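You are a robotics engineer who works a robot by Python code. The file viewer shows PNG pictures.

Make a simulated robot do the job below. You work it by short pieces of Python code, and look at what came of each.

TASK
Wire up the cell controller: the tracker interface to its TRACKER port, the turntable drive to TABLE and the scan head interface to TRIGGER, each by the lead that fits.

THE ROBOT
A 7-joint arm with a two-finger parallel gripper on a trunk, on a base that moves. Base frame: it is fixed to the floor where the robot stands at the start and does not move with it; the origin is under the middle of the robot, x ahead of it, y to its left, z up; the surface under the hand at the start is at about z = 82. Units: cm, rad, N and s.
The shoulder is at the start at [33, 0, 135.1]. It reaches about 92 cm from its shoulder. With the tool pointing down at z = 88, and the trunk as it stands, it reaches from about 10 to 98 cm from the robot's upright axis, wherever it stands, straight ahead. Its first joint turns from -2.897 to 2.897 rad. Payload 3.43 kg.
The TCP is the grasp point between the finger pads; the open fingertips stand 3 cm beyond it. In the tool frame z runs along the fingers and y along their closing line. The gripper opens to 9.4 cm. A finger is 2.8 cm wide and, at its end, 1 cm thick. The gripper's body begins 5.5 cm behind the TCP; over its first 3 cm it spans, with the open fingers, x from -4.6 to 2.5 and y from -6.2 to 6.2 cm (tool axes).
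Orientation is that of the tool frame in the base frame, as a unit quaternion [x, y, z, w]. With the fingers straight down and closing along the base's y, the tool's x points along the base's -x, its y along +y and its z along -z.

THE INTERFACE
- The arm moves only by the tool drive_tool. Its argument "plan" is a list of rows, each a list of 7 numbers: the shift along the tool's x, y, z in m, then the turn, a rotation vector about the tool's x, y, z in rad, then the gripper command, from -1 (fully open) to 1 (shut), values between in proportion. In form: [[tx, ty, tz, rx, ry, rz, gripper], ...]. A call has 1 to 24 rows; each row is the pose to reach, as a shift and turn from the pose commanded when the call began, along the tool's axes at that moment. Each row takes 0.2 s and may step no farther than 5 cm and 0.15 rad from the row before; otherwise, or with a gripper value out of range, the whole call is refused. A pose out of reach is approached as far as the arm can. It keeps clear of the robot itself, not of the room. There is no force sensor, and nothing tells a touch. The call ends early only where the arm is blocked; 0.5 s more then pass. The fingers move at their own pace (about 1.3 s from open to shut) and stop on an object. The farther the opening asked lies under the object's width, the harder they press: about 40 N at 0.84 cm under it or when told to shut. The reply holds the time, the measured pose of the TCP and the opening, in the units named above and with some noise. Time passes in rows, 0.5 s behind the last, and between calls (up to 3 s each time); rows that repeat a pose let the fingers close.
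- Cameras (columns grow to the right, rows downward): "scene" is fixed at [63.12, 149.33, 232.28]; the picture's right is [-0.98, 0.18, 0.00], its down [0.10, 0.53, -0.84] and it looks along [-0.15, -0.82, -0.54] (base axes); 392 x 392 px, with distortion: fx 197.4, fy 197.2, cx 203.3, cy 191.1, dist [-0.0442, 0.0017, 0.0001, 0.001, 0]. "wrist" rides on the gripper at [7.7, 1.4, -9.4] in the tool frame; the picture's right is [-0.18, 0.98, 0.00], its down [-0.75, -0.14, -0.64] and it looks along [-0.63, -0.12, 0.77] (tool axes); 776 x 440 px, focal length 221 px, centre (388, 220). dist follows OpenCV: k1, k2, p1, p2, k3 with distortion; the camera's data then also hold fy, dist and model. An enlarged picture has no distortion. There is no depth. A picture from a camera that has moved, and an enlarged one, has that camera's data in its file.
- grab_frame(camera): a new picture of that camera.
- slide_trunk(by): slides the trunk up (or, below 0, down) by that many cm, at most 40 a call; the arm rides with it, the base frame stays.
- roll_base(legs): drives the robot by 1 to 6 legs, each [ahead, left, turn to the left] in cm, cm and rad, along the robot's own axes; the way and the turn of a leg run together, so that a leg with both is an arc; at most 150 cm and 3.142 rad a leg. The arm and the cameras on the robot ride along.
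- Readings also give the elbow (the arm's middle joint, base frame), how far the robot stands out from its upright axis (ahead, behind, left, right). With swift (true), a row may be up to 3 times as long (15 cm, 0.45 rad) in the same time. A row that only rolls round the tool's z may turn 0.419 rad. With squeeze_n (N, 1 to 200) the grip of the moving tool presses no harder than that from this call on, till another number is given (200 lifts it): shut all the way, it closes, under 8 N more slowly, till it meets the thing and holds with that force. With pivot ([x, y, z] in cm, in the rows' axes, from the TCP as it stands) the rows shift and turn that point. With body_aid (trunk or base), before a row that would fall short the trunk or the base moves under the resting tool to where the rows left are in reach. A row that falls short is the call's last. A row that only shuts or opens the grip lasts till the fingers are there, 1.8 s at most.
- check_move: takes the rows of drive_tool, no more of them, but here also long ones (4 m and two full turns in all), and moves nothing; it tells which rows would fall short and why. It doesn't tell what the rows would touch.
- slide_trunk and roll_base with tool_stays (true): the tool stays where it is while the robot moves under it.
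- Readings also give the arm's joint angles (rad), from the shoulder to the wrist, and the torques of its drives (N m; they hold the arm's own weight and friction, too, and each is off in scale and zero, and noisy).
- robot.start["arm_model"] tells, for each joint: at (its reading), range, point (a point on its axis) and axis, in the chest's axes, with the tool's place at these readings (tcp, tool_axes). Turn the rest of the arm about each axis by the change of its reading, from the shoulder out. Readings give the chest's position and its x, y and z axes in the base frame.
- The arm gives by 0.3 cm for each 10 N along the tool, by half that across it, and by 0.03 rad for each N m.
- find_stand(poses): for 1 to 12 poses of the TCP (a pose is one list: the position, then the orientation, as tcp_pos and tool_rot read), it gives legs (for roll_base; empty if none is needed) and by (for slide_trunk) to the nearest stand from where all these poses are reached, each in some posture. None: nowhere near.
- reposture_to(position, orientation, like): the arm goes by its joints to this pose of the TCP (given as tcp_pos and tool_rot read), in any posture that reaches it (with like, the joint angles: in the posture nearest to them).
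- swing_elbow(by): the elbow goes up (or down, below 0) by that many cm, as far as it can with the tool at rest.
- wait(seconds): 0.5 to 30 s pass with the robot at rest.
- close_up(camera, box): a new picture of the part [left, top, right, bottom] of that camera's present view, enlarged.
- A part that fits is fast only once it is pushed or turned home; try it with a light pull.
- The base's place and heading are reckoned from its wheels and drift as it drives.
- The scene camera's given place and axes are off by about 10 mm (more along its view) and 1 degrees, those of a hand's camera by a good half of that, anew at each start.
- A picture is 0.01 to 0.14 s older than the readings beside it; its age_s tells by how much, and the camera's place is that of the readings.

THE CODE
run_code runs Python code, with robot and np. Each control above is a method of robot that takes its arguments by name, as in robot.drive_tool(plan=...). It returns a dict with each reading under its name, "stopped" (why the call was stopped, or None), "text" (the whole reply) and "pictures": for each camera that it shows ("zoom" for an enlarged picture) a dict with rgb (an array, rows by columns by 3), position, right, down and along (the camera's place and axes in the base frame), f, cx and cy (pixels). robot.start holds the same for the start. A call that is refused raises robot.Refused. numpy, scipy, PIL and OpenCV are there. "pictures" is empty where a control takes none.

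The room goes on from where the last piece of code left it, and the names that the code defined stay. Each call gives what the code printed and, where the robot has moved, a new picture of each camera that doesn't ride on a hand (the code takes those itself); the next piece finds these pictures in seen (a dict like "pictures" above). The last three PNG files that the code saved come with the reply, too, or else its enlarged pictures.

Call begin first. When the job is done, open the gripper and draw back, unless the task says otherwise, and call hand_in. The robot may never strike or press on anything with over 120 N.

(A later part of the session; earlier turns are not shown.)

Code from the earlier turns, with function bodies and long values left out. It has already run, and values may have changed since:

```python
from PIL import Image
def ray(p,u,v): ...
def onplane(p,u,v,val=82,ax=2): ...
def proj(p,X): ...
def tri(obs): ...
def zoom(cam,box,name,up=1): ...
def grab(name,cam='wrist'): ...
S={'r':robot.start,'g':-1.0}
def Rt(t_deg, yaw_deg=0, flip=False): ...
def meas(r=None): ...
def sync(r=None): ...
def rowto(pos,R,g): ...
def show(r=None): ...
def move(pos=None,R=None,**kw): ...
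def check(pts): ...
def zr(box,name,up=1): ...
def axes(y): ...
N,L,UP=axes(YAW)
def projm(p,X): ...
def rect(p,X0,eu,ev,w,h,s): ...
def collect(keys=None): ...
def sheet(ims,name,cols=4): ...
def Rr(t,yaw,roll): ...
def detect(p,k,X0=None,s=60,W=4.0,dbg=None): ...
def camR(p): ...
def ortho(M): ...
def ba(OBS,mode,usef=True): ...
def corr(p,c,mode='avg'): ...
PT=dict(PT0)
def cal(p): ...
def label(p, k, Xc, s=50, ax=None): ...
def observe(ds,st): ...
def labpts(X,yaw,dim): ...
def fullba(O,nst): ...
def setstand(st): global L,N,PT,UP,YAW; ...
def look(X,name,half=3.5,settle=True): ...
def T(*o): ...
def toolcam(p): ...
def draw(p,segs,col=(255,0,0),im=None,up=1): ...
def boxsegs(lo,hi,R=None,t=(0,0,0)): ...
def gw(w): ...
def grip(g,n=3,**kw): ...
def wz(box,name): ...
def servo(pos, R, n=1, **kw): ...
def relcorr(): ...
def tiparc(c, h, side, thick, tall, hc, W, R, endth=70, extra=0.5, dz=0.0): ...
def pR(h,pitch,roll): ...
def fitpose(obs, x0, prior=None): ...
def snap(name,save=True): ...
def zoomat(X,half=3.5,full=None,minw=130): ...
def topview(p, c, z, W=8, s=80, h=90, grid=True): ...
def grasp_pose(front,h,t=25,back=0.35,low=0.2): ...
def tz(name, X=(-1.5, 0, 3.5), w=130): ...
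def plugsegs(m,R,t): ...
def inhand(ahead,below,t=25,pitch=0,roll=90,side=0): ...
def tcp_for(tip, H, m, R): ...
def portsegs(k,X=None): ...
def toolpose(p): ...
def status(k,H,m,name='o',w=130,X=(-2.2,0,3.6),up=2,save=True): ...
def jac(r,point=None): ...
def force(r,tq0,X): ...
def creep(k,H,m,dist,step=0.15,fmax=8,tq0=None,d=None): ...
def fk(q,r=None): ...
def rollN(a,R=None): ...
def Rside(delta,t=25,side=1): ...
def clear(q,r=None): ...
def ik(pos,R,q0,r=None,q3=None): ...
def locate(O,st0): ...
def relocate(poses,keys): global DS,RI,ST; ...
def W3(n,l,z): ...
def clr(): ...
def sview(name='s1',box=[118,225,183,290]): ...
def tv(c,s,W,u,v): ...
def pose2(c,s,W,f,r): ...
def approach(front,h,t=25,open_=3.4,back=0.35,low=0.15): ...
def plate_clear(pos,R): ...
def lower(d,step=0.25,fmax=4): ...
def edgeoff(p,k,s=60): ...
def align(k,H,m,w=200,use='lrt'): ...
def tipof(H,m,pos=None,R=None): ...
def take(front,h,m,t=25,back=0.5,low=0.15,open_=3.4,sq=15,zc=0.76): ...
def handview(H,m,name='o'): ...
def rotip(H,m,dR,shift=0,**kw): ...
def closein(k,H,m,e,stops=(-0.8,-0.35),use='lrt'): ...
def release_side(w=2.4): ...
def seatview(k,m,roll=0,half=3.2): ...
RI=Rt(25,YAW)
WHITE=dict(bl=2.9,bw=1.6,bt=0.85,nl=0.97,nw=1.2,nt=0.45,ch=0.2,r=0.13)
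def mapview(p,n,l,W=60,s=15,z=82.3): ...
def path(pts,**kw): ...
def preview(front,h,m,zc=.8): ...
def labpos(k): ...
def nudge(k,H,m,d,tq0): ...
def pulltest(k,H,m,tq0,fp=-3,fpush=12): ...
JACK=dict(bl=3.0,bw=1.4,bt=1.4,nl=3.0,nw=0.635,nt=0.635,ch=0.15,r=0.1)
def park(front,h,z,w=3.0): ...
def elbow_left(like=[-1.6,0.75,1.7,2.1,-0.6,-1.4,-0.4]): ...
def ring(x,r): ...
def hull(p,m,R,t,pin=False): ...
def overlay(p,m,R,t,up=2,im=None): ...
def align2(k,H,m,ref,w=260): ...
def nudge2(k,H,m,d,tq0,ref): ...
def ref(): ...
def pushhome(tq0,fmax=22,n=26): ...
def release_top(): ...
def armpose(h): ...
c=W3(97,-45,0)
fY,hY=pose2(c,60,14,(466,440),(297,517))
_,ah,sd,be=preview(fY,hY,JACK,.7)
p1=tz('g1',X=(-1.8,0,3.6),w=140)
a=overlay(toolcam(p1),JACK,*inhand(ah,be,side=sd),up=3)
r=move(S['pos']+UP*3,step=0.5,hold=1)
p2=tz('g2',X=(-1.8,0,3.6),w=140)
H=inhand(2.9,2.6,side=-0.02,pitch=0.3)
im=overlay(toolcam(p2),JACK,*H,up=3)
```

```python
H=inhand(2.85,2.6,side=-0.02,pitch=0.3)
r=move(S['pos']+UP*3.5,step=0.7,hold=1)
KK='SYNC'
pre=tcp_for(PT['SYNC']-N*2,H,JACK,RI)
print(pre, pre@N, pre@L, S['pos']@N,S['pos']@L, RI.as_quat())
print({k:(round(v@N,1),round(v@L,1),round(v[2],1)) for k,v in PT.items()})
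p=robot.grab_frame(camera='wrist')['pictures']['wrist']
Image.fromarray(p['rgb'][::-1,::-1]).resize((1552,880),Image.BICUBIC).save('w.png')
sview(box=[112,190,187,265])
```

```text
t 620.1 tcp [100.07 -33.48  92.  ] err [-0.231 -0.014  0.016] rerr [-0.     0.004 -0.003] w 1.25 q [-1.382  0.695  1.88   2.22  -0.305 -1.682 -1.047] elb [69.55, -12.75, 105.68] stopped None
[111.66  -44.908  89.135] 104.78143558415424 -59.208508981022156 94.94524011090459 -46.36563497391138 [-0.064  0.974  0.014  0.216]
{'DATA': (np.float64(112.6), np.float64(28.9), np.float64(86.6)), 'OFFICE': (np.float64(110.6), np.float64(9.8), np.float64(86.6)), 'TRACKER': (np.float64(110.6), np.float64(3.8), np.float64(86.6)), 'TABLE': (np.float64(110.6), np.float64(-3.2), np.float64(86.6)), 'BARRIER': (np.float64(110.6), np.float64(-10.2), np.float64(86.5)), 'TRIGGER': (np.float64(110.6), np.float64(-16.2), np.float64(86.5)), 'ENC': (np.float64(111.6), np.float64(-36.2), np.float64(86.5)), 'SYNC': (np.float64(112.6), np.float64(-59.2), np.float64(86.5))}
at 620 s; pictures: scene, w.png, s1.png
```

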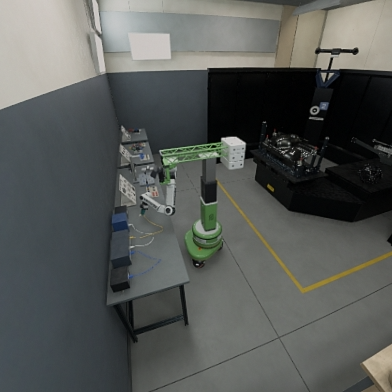

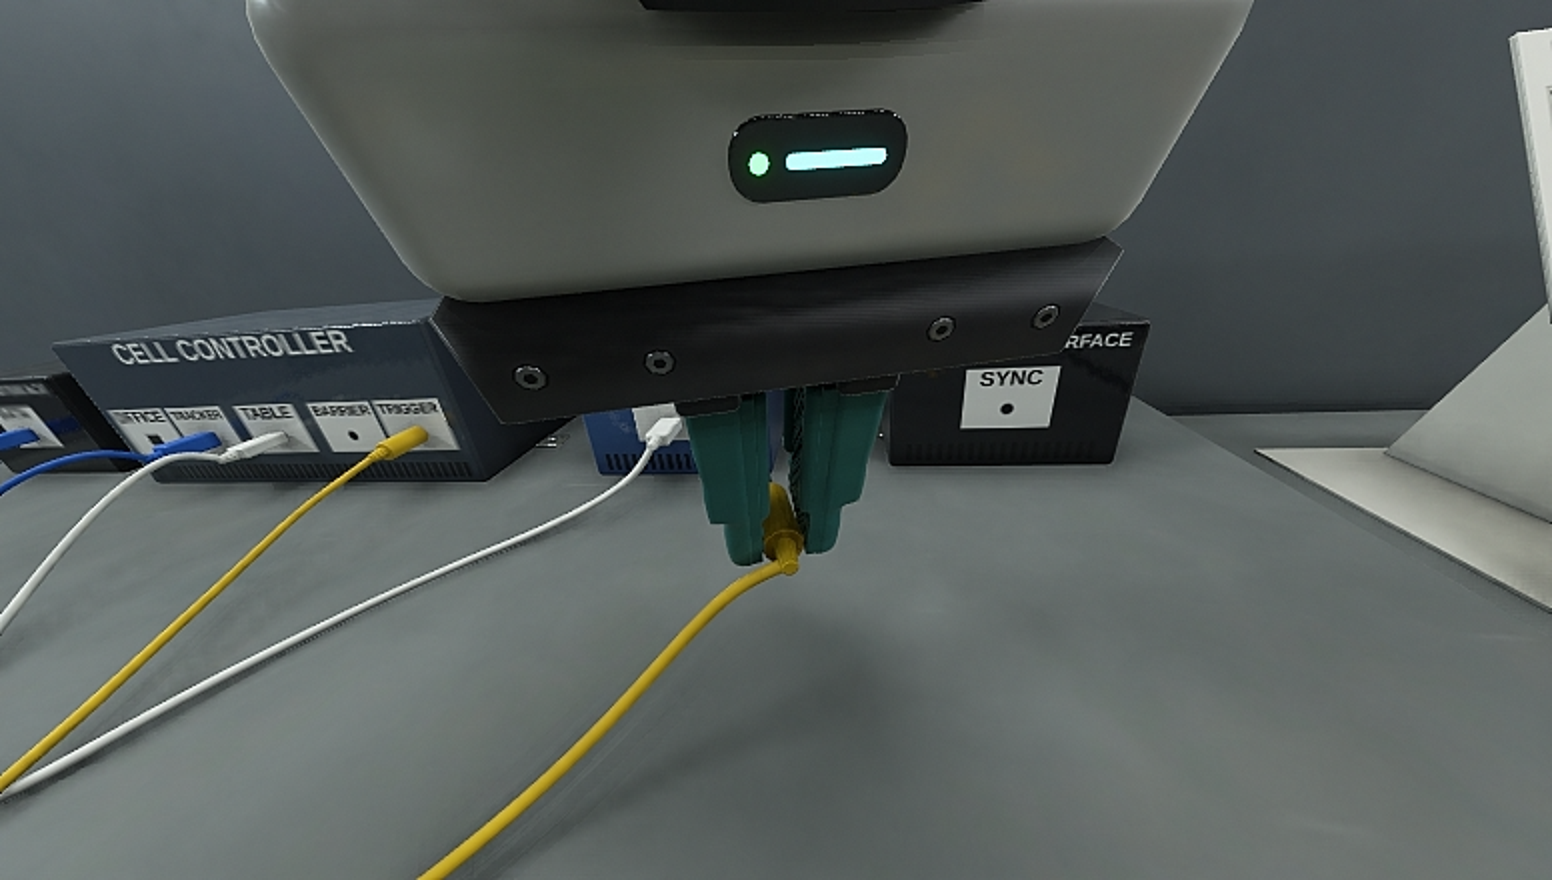

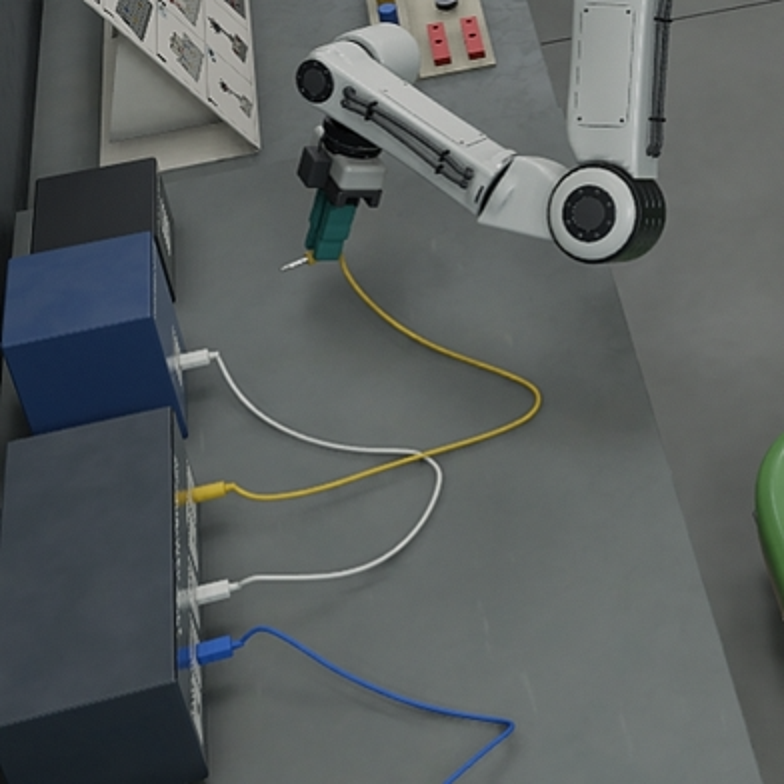

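```python
r=move(pre+L*4.5-N*3+UP*1.0,RI,step=1.2,hold=1)
r=move(pre+L*4.5,RI,step=0.7,hold=2)
p=cal(zoomat(PT['SYNC'],4.0))
print(edgeoff(p,'SYNC'))
Image.fromarray(draw(p,portsegs('SYNC'),(0,255,255),None,2)).save('o.png')
```

```text
t 622.7 tcp [108.08 -40.88  90.13] err [-0.014 -0.038 -0.005] rerr [ 0.001 -0.002  0.002] w 1.25 q [-1.004  0.642  1.637  1.958 -0.34  -1.545 -0.822] elb [77.5, -17.31, 105.01] stopped None
t 624.3 tcp [111.27 -40.37  89.2 ] err [0.202 0.077 0.065] rerr [ 0.003 -0.002  0.002] w 1.25 q [-0.925  0.66   1.566  1.843 -0.363 -1.484 -0.796] elb [78.78, -17.83, 105.28] stopped None
(np.float64(0.044), np.float64(0.095), {'r': (-0.044, 77), 'b': (-0.095, 28)})
at 624 s; pictures: scene, o.png
```

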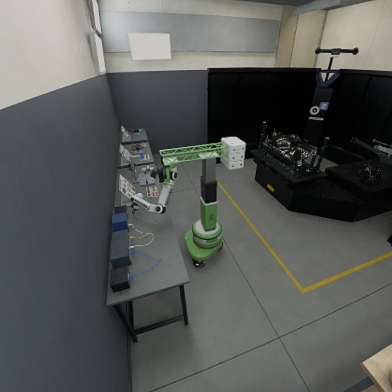

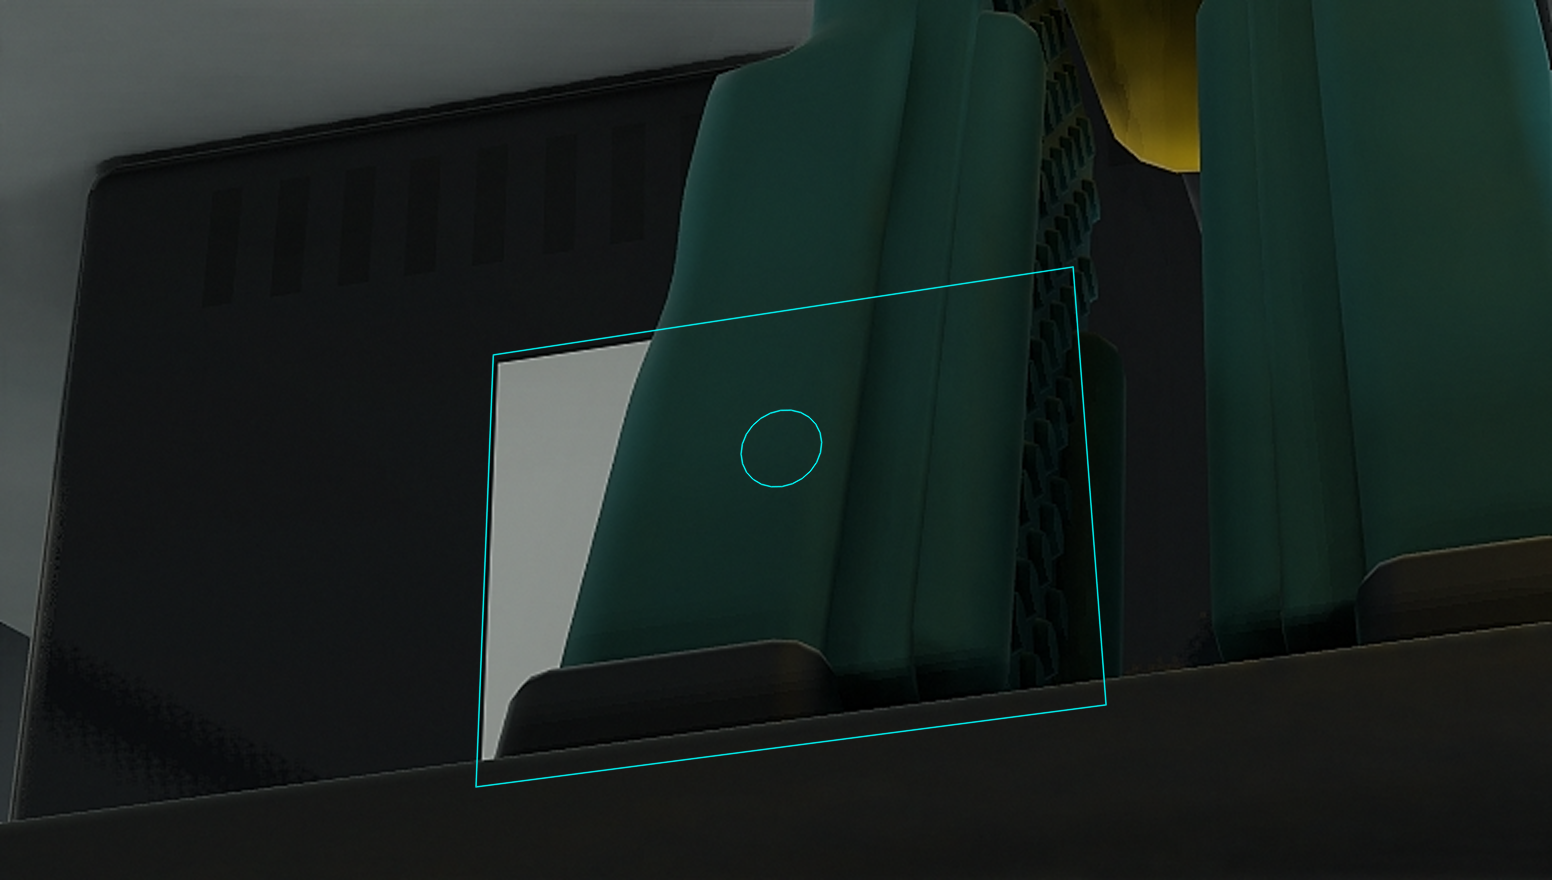

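```python
ims=[];obs=[]
for off in (7.5,-4.0):
    r=move(pre+L*off,RI,step=1.0,hold=2)
    for j in range(2):
        p=cal(zoomat(PT['SYNC'],4.0))
        o=detect(p,'SYNC',W=2.0,s=100);print(off,edgeoff(p,'SYNC')[2],None if o is None else (np.round(o[1][0],3),np.round(o[1][1:],2)))
        obs.append((off,p,o))
    ims.append(draw(p,portsegs('SYNC'),(0,255,255),None,2))
Image.fromarray(np.vstack(ims)).save('o.png')
```

```text
t 625.4 tcp [110.52 -37.55  89.19] err [-0.154 -0.076  0.055] rerr [ 0.001 -0.002  0.002] w 1.25 q [-1.023  0.675  1.606  1.869 -0.391 -1.461 -0.752] elb [77.32, -15.96, 105.73] stopped None
7.5 {'r': (-0.084, 77), 't': (0.225, 36), 'b': (-0.069, 83)} (array([-0.073, -0.051]), array([0.95, 0.77, 0.76]))
7.5 {'r': (-0.084, 77), 't': (0.225, 36), 'b': (-0.069, 83)} (array([-0.073, -0.051]), array([0.95, 0.77, 0.76]))
t 628.3 tcp [112.22 -48.92  89.06] err [ 0.033 -0.046 -0.075] rerr [ 0.003 -0.002  0.004] w 1.25 q [-0.611  0.625  1.412  1.754 -0.284 -1.546 -0.908] elb [83.43, -23.18, 104.88] stopped None
-4.0 {'l': (-0.04, 76), 't': (0.278, 37), 'b': (-0.021, 79)} (array([-0.05 , -0.007]), array([0.96, 0.78, 0.75]))
-4.0 {'l': (-0.04, 76), 't': (0.278, 37), 'b': (-0.021, 79)} (array([-0.05 , -0.007]), array([0.96, 0.78, 0.75]))
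at 628 s; pictures: scene, o.png
```

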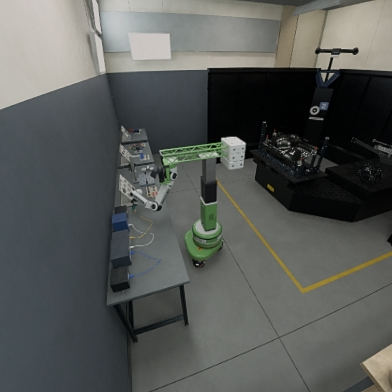

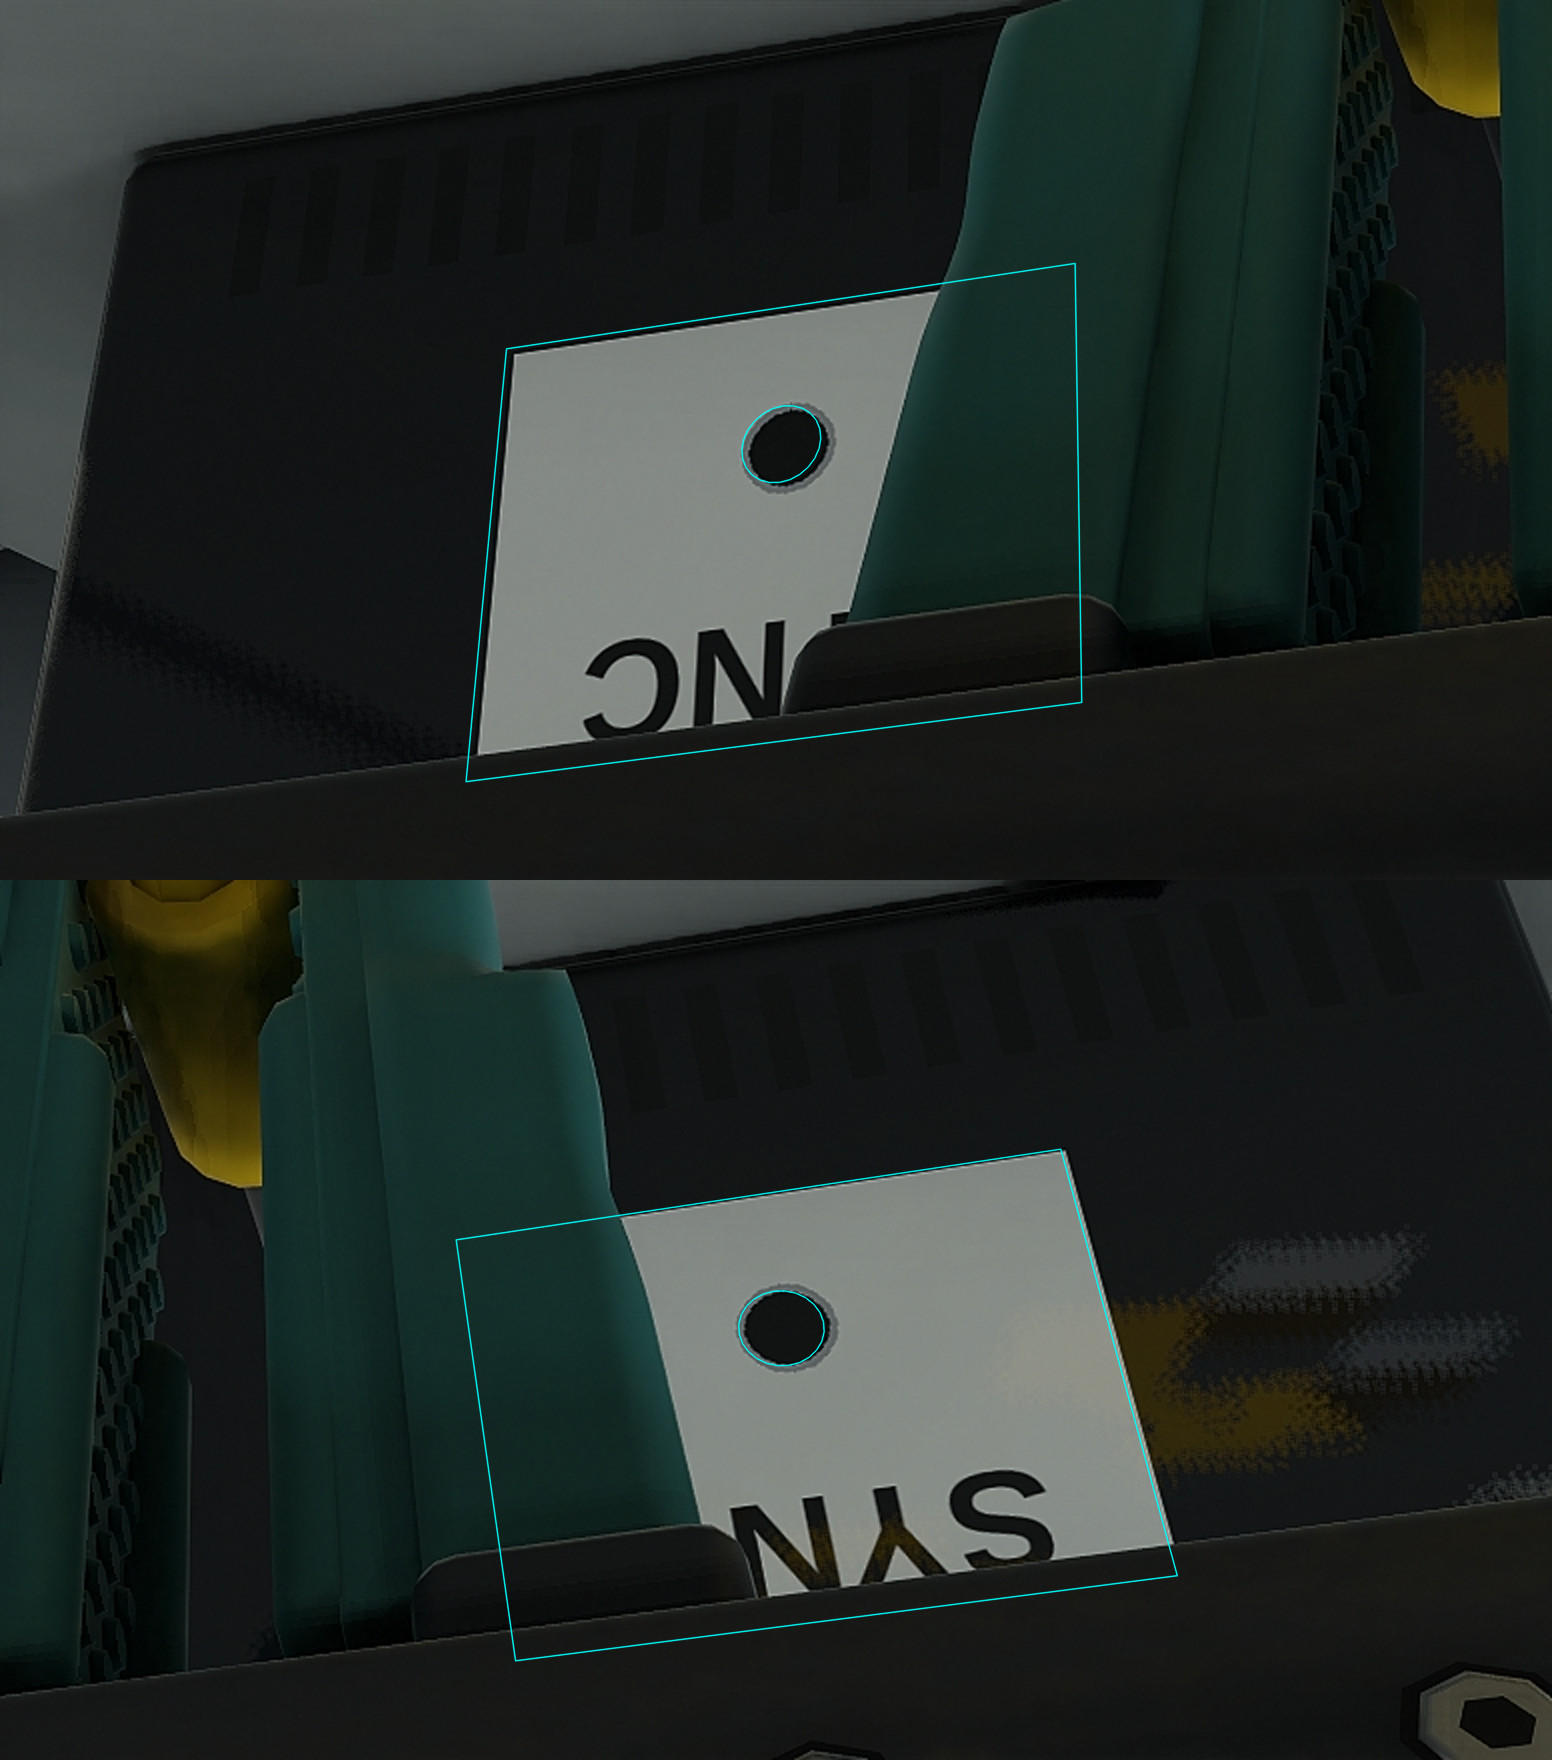

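```python
PT['SYNC']=PT['SYNC']+L*0.06+UP*0.04
pre=tcp_for(PT['SYNC']-N*2,H,JACK,RI)
r=move(pre,RI,step=0.8,hold=2)
e=align('SYNC',H,JACK,w=260,use='lb')
r=move(pre+N*1.3,RI,step=0.35,hold=2)
e=align('SYNC',H,JACK,w=260,use='lb')
im=status('SYNC',H,JACK,w=200)
```

```text
t 630.0 tcp [111.51 -44.99  89.1 ] err [-0.142 -0.141 -0.075] rerr [ 0.002 -0.002 -0.   ] w 1.25 q [-0.771  0.63   1.494  1.812 -0.314 -1.525 -0.853] elb [81.31, -20.62, 105.09] stopped None
tip rel real port [-2.185 -0.026 -0.041] raw [-2.185 -0.026 -0.073] {'b': (0.032, 22)}
t 631.3 tcp [113.01 -44.6   89.13] err [ 0.069  0.078 -0.045] rerr [ 0.001 -0.     0.004] w 1.25 q [-0.733  0.644  1.45   1.765 -0.328 -1.506 -0.838] elb [82.28, -20.79, 105.21] stopped None
tip rel real port [-0.648  0.079 -0.021] raw [-0.648  0.079 -0.015] {'t': (0.014, 15), 'b': (-0.006, 16)}
tip rel port N,L,U [-0.648  0.079 -0.015] ypr [ 0.125  0.215 90.09 ] w 1.25 tq [0.91, 8.74, -9.21, 8.08, -0.52, 0.53, 0.17]
at 631 s; pictures: scene, o.png
```

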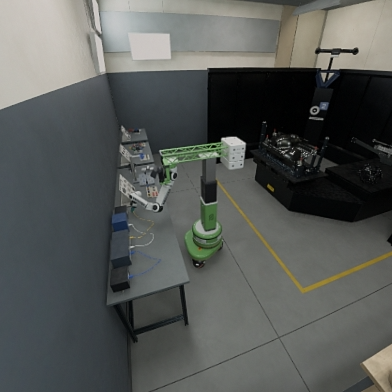

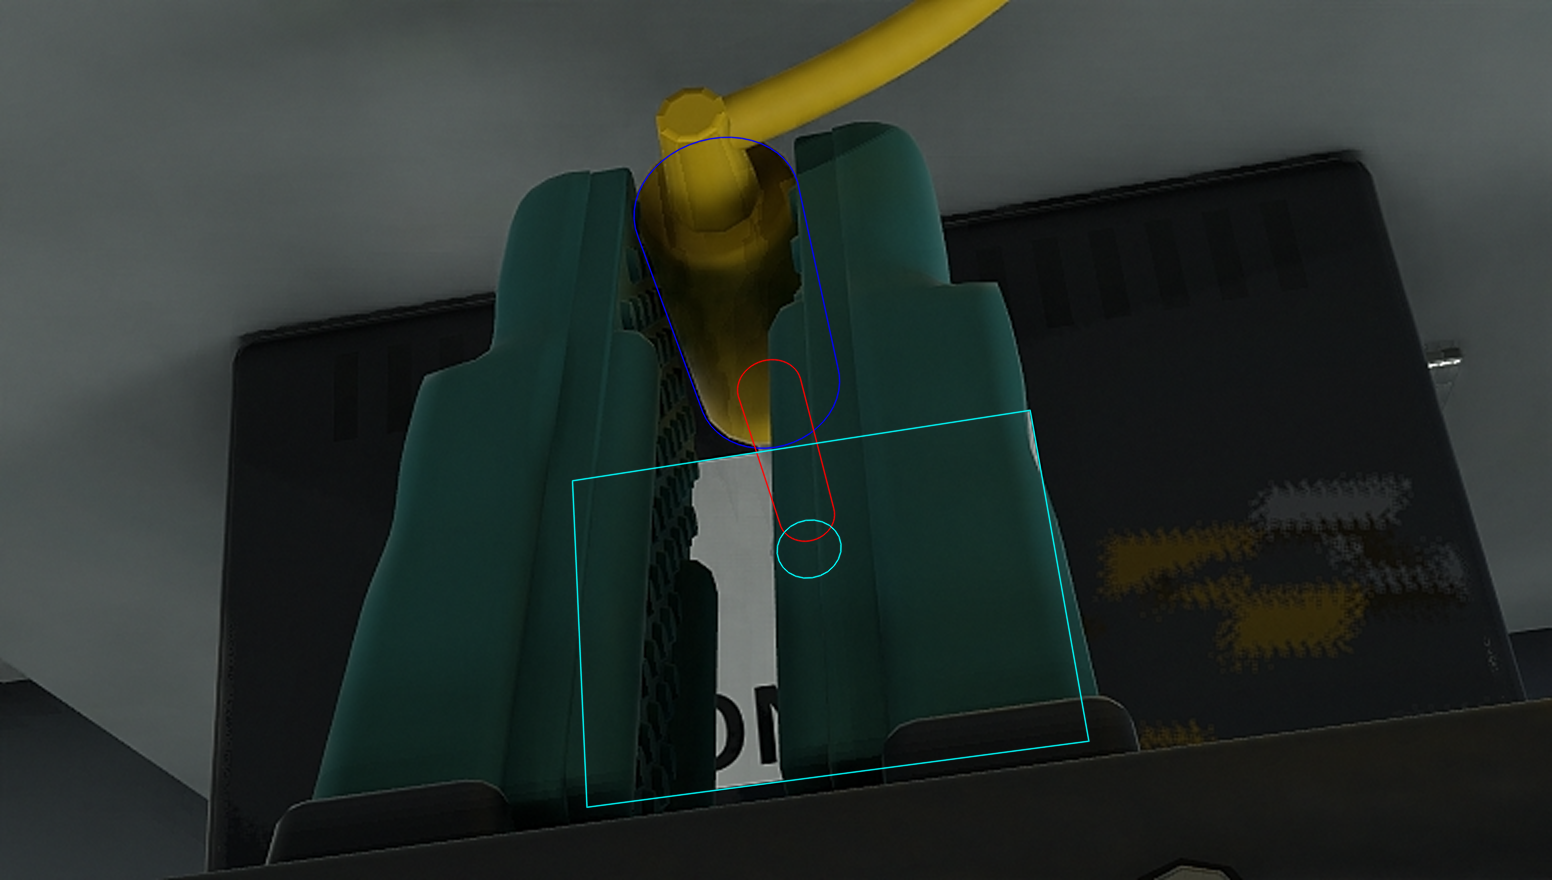

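```python
r=move(S['pos']+N*0.15-L*0.06,quiet=True,hold=1);ref()
r=move(S['pos']+N*0.13,quiet=True,hold=1);ref()
tq0=np.array(r['joint torques'])
for i in range(10):
    F,e=nudge2(KK,H,JACK,(0.13,0,0),tq0,ref)
    if abs(F[0])>6.5 or np.linalg.norm(F)>9: break
im=status('SYNC',H,JACK,w=200)
```

```text
tip [-0.575 -0.1    0.047]
tip [-0.398 -0.06   0.056]
(0.13, 0, 0) F [-0.1  0.  -0.2] tip [-0.321 -0.242 -0.004]
(0.13, 0, 0) F [-1.6  0.8  2.2] tip [-0.187 -0.068 -0.114]
(0.13, 0, 0) F [-0.4  0.7  1.3] tip [-0.029 -0.059  0.027]
(0.13, 0, 0) F [ 0.4 -0.1 -0.5] tip [ 0.145  0.049 -0.013]
(0.13, 0, 0) F [ 0.5  0.5 -0.5] tip [ 0.241 -0.064  0.087]
(0.13, 0, 0) F [-0.6  0.6  0.6] tip [ 0.253 -0.066  0.067]
(0.13, 0, 0) F [ 0.6  0.7 -0.5] tip [0.557 0.048 0.048]
(0.13, 0, 0) F [0.3 0.2 0. ] tip [ 0.718  0.024 -0.003]
(0.13, 0, 0) F [ 0.5  0.8 -0.6] tip [ 0.783 -0.073  0.058]
(0.13, 0, 0) F [ 0.8  0.7 -0.7] tip [ 0.94  -0.016  0.059]
tip rel port N,L,U [ 0.916 -0.033  0.085] ypr [ 0.057  0.042 90.039] w 1.25 tq [0.51, 9.1, -9.13, 7.55, -0.18, 0.44, 0.12]
at 638 s; pictures: scene, o.png
```

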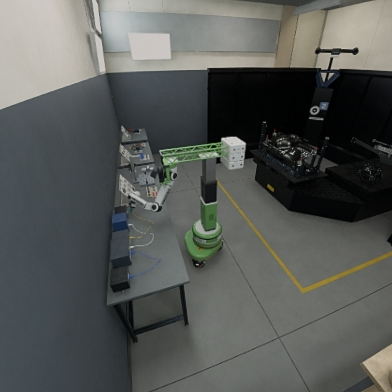

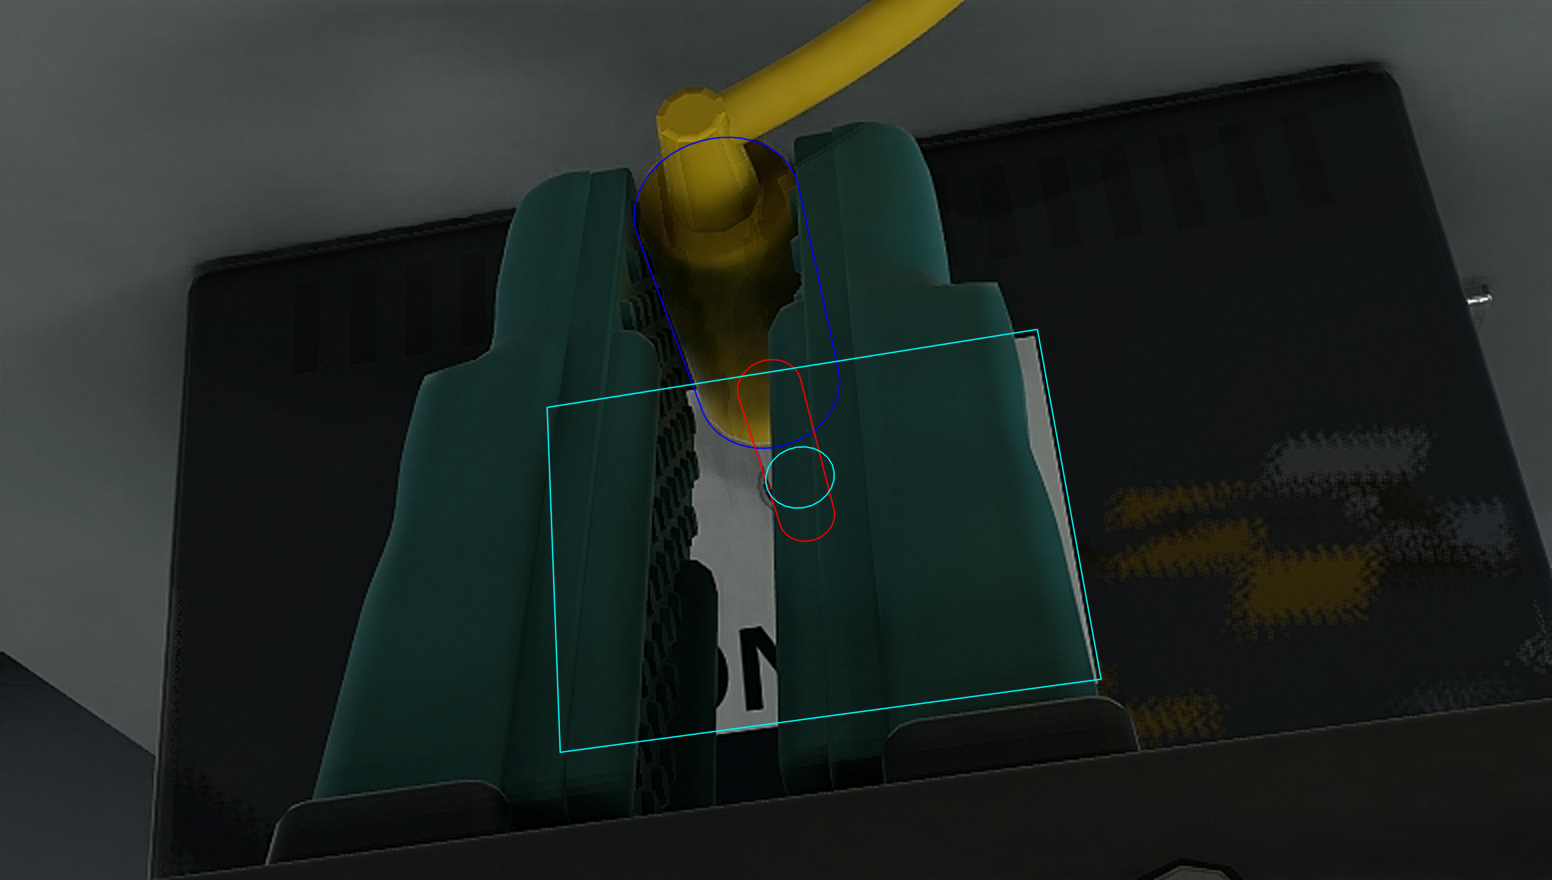

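```python
F,e=pushhome(tq0)
im=status('SYNC',H,JACK,w=200)
```

```text
(0.2, np.float64(-0.0), np.float64(-0.0)) F [ 4.2 -0.5  0.2] tip [1.061 0.007 0.051]
(0.2, np.float64(0.005), np.float64(-0.01)) F [ 3.7 -0.2 -1.5] tip [ 1.297 -0.086  0.215]
(0.2, np.float64(0.002), np.float64(0.012)) F [ 3.2  0.5 -0.9] tip [ 1.46  -0.062  0.005]
(0.2, np.float64(-0.006), np.float64(0.005)) F [2.8 0.9 0.9] tip [ 1.663 -0.07   0.039]
(0.2, np.float64(-0.011), np.float64(-0.016)) F [ 5.8 -0.5 -1.9] tip [1.692 0.075 0.03 ]
(0.2, np.float64(0.006), np.float64(0.012)) F [ 8.9 -1.5 -2.4] tip [ 1.807  0.077 -0.071]
(0.12, np.float64(0.018), np.float64(0.013)) F [11.7 -1.1 -2.8] tip [ 1.856 -0.071 -0.064]
(0.12, np.float64(0.014), np.float64(0.012)) F [10.3 -1.4 -2.5] tip [ 2.145 -0.006  0.017]
(0.12, np.float64(0.017), np.float64(0.011)) F [ 9.  -0.2  0.2] tip [2.156 0.003 0.017]
(0.12, np.float64(0.003), np.float64(-0.018)) F [10.3 -0.2 -1.5] tip [ 2.315 -0.075  0.022]
(0.12, np.float64(0.002), np.float64(-0.0)) F [10.  -0.3 -0.1] tip [ 2.428 -0.002  0.001]
(0.12, np.float64(0.003), np.float64(-0.017)) F [10.4 -0.  -1.3] tip [ 2.589 -0.022  0.026]
(0.12, np.float64(0.001), np.float64(-0.003)) F [ 9.4 -1.2  0.1] tip [ 2.602 -0.017  0.013]
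(0.12, np.float64(0.014), np.float64(-0.018)) F [ 9.5 -0.2 -1.2] tip [ 2.86  -0.028 -0.134]
(0.12, np.float64(0.003), np.float64(-0.003)) F [11.  -0.4 -3.5] tip [ 2.817 -0.093  0.028]
(0.12, np.float64(0.004), np.float64(0.022)) F [13.2 -1.1 -2.3] tip [ 2.842 -0.086  0.026]
(0.12, np.float64(0.014), np.float64(0.003)) F [16.6 -2.8 -3.2] tip [ 2.84  -0.089  0.022]
(0.12, np.float64(0.034), np.float64(0.008)) F [20.9 -2.  -4.3] tip [ 2.84  -0.08   0.009]
(0.12, np.float64(0.024), np.float64(0.014)) F [22.7 -2.3 -4.1] tip [ 2.813  0.008 -0.157]
tip rel port N,L,U [ 2.825  0.003 -0.057] ypr [-0.144  1.525 90.025] w 1.25 tq [-1.57, 14.78, -16.55, 6.03, 2.84, 4.03, 0.22]
at 647 s; pictures: scene, o.png
```

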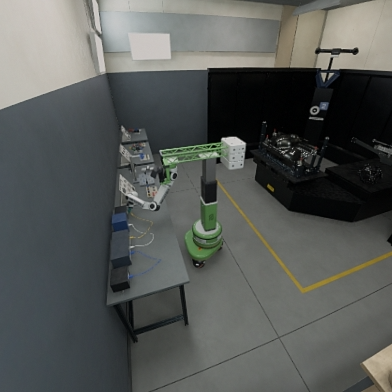

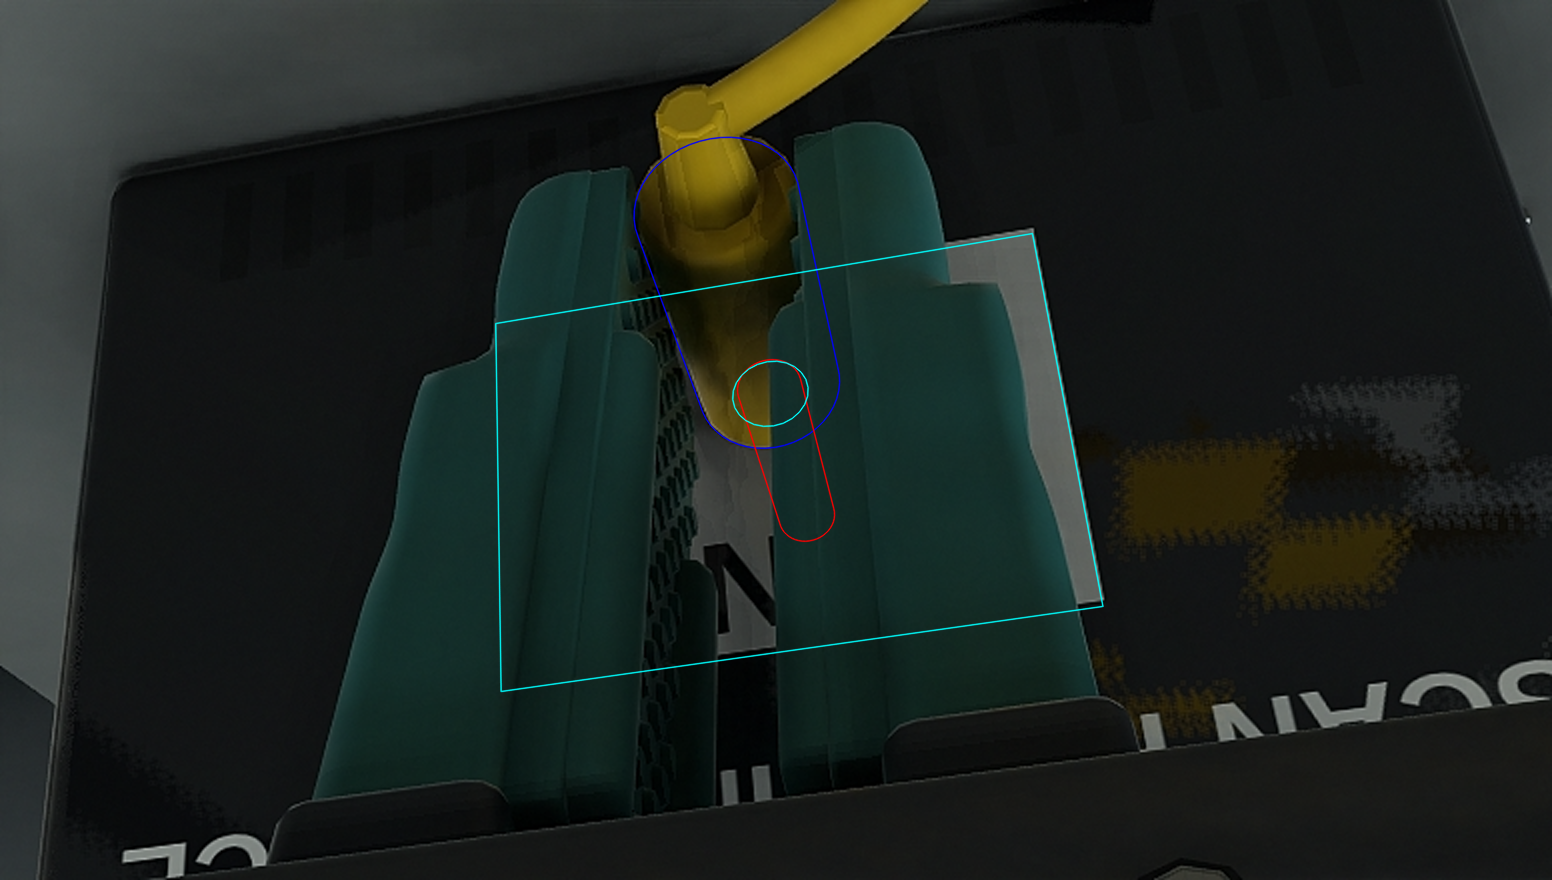

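```python
print(JACK)
pulltest('SYNC',H,JACK,tq0,fp=-3.5,fpush=16)
im=status('SYNC',H,JACK,w=200)
```

```text
{'bl': 3.0, 'bw': 1.4, 'bt': 1.4, 'nl': 2.97, 'nw': 0.635, 'nt': 0.635, 'ch': 0.15, 'r': 0.1}
(-0.3, 0, 0) depth 2.83 F [14.6  1.7 -2.3] label [ 3.57  -0.082]
(-0.3, 0, 0) depth 2.82 F [7.  4.6 2.1] label [3.585 0.072]
(-0.08, 0, 0) depth 2.83 F [3.8 3.9 1.2] label [ 3.54  -0.058]
(-0.08, 0, 0) depth 2.82 F [1.5 5.2 0. ] label [ 3.54  -0.055]
(-0.08, 0, 0) depth 2.83 F [-0.9  4.1  3.4] label [ 3.538 -0.043]
(-0.08, 0, 0) depth 2.83 F [-2.5  4.9  3. ] label [ 3.54  -0.045]
(-0.08, 0, 0) depth 2.82 F [-1.2  2.8 -0.6] label [ 3.537 -0.043]
(-0.08, 0, 0) depth 2.83 F [-6.6  4.7  4.1] label [ 3.54  -0.034]
(0.2, 0, 0) depth 2.82 F [-5.6  5.8  3.2] label [ 3.534 -0.038]
(0.2, 0, 0) depth 2.82 F [0.6 2.1 1. ] label [ 3.532 -0.042]
(0.2, 0, 0) depth 2.83 F [ 7.2  1.8 -0.1] label [ 3.541 -0.063]
(0.2, 0, 0) depth 2.84 F [12.7 -0.7 -0.2] label [ 3.544 -0.085]
(0.2, 0, 0) depth 2.96 F [19.5 -2.8 -1.9] label [ 3.553 -0.105]
(-0.35, 0, 0) depth 2.96 F [10.   0.2  1.9] label [ 3.553 -0.107]
tip rel port N,L,U [ 2.974 -0.021  0.009] ypr [-0.073  1.21  90.106] w 1.25 tq [-1.48, 12.55, -13.31, 8.16, 1.27, 2.31, 0.11]
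at 652 s; pictures: scene, o.png
```

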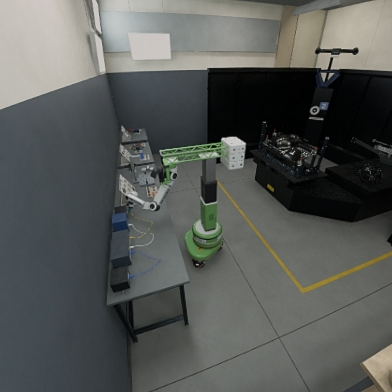

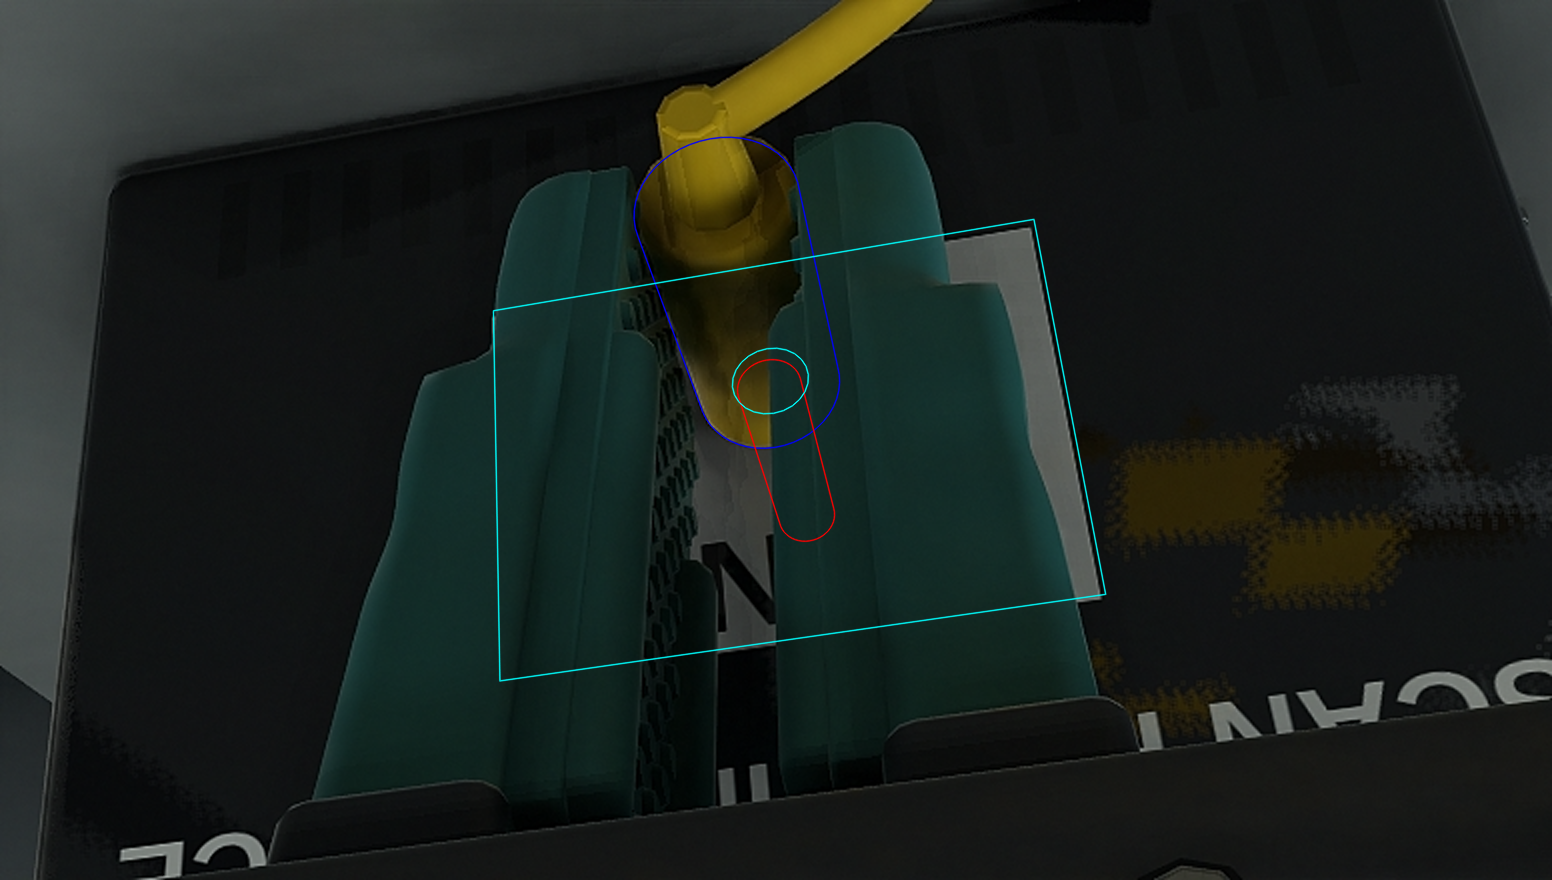

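```python
F=nudge('SYNC',H,JACK,(-0.25,0,0),tq0)
release_top()
r=move(S['pos']+UP*1.5-N*4,step=0.8,hold=1)
p=robot.grab_frame(camera='wrist')['pictures']['wrist']
Image.fromarray(p['rgb'][::-1,::-1]).resize((1552,880),Image.BICUBIC).save('w.png')
sview(box=[112,190,187,265])
```

```text
(-0.25, 0, 0) depth 2.96 F [3.5 1.9 2.8] label [ 3.55  -0.094]
t 656.8 tcp [114.82 -44.35  93.  ] err [0.136 0.009 0.173] rerr [-0.005  0.004 -0.002] w 2.97 q [-0.672  0.707  1.363  1.772 -0.398 -1.567 -0.829] elb [84.52, -20.25, 107.03] stopped None
t 658.4 tcp [110.77 -44.8   94.52] err [0.004 0.082 0.132] rerr [-0.003  0.003 -0.001] w 2.97 q [-0.75   0.681  1.435  1.927 -0.38  -1.658 -0.873] elb [82.61, -19.67, 106.31] stopped None
at 658 s; pictures: scene, w.png, s1.png
```

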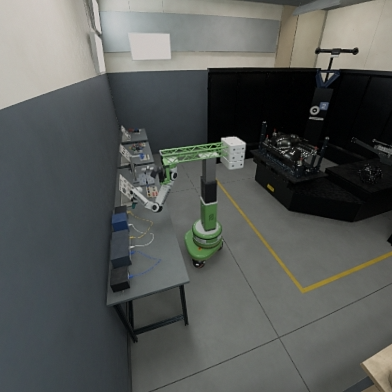

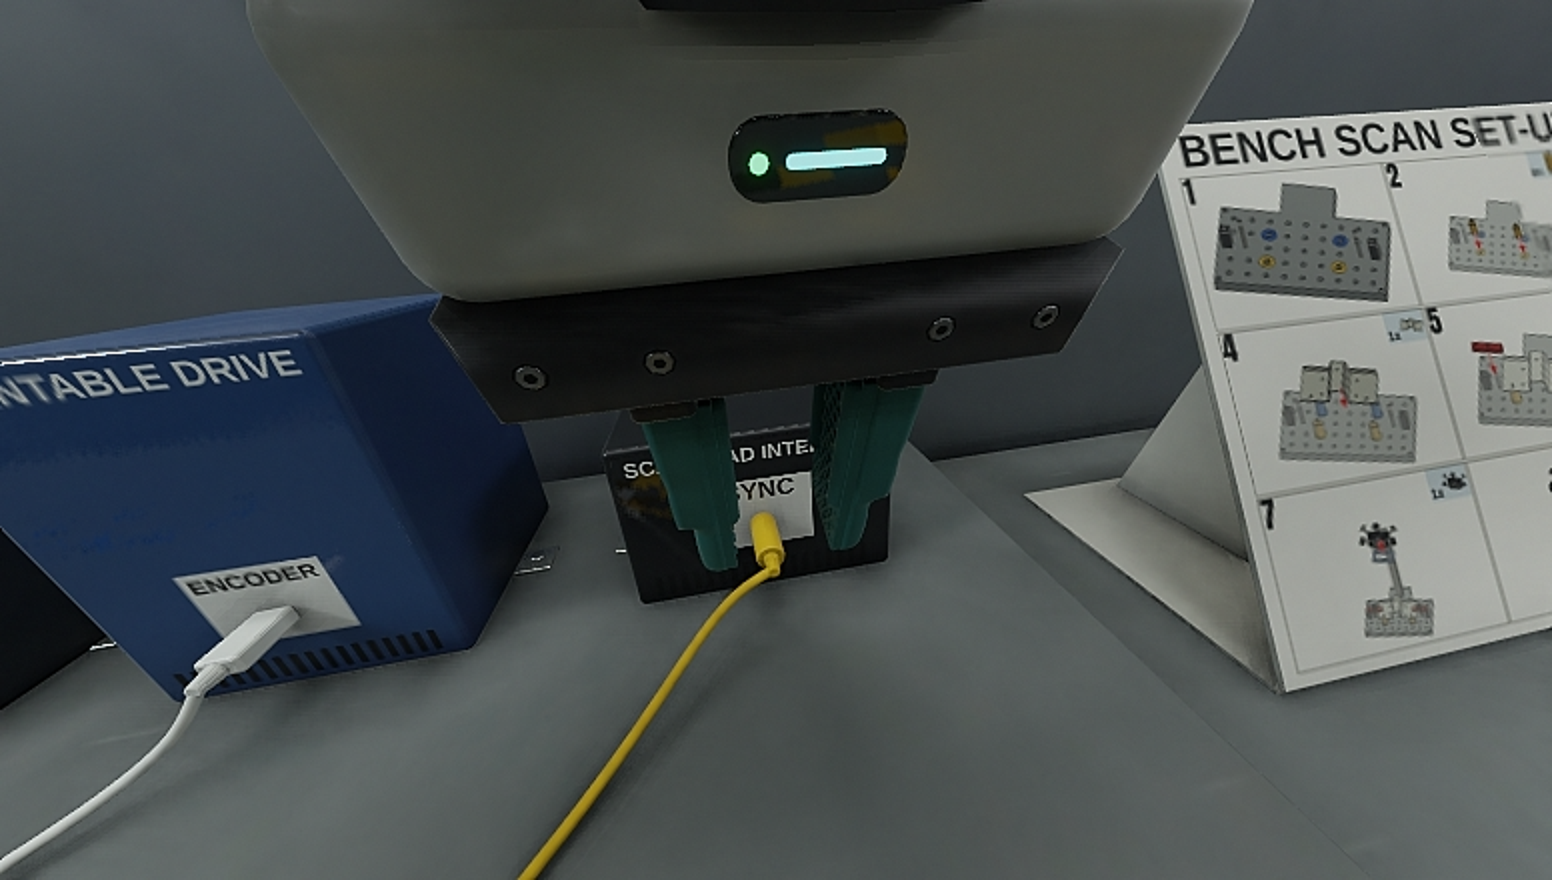

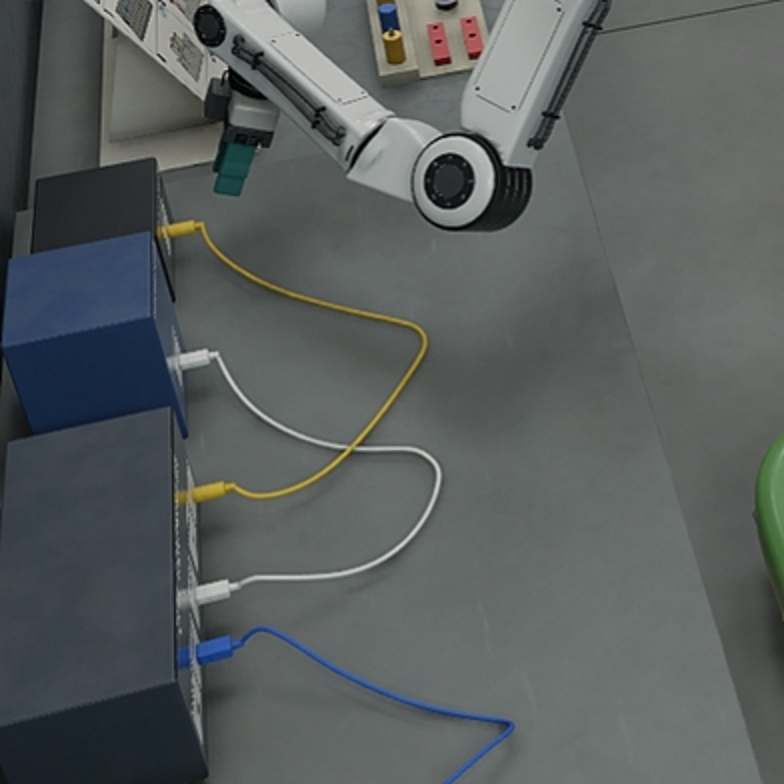

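```python
r=move(W3(104,-46.5,93.5),RI,step=1.2,hold=1)
a=seatview('SYNC',JACK);b=seatview('ENC',WHITE)
Image.fromarray(np.vstack([x[::-1,::-1] for x in (a,b) if x is not None])).save('o.png')
```

```text
t 661.0 tcp [109.18 -32.19  93.46] err [-0.034  0.223 -0.04 ] rerr [-0.005  0.004 -0.002] w 2.97 q [-1.175  0.73   1.592  1.979 -0.499 -1.517 -0.663] elb [74.61, -12.77, 106.97] stopped None
SYNC {'l': (-0.031, 80), 'r': (-0.02, 80), 't': (0.001, 104), 'b': (-0.011, 60)} view 44.31720916666231
ENC {'l': (-0.053, 72), 'r': (-0.055, 77), 't': (-0.018, 75), 'b': (-0.018, 66)} view 40.002936555182515
at 662 s; pictures: scene, o.png
```

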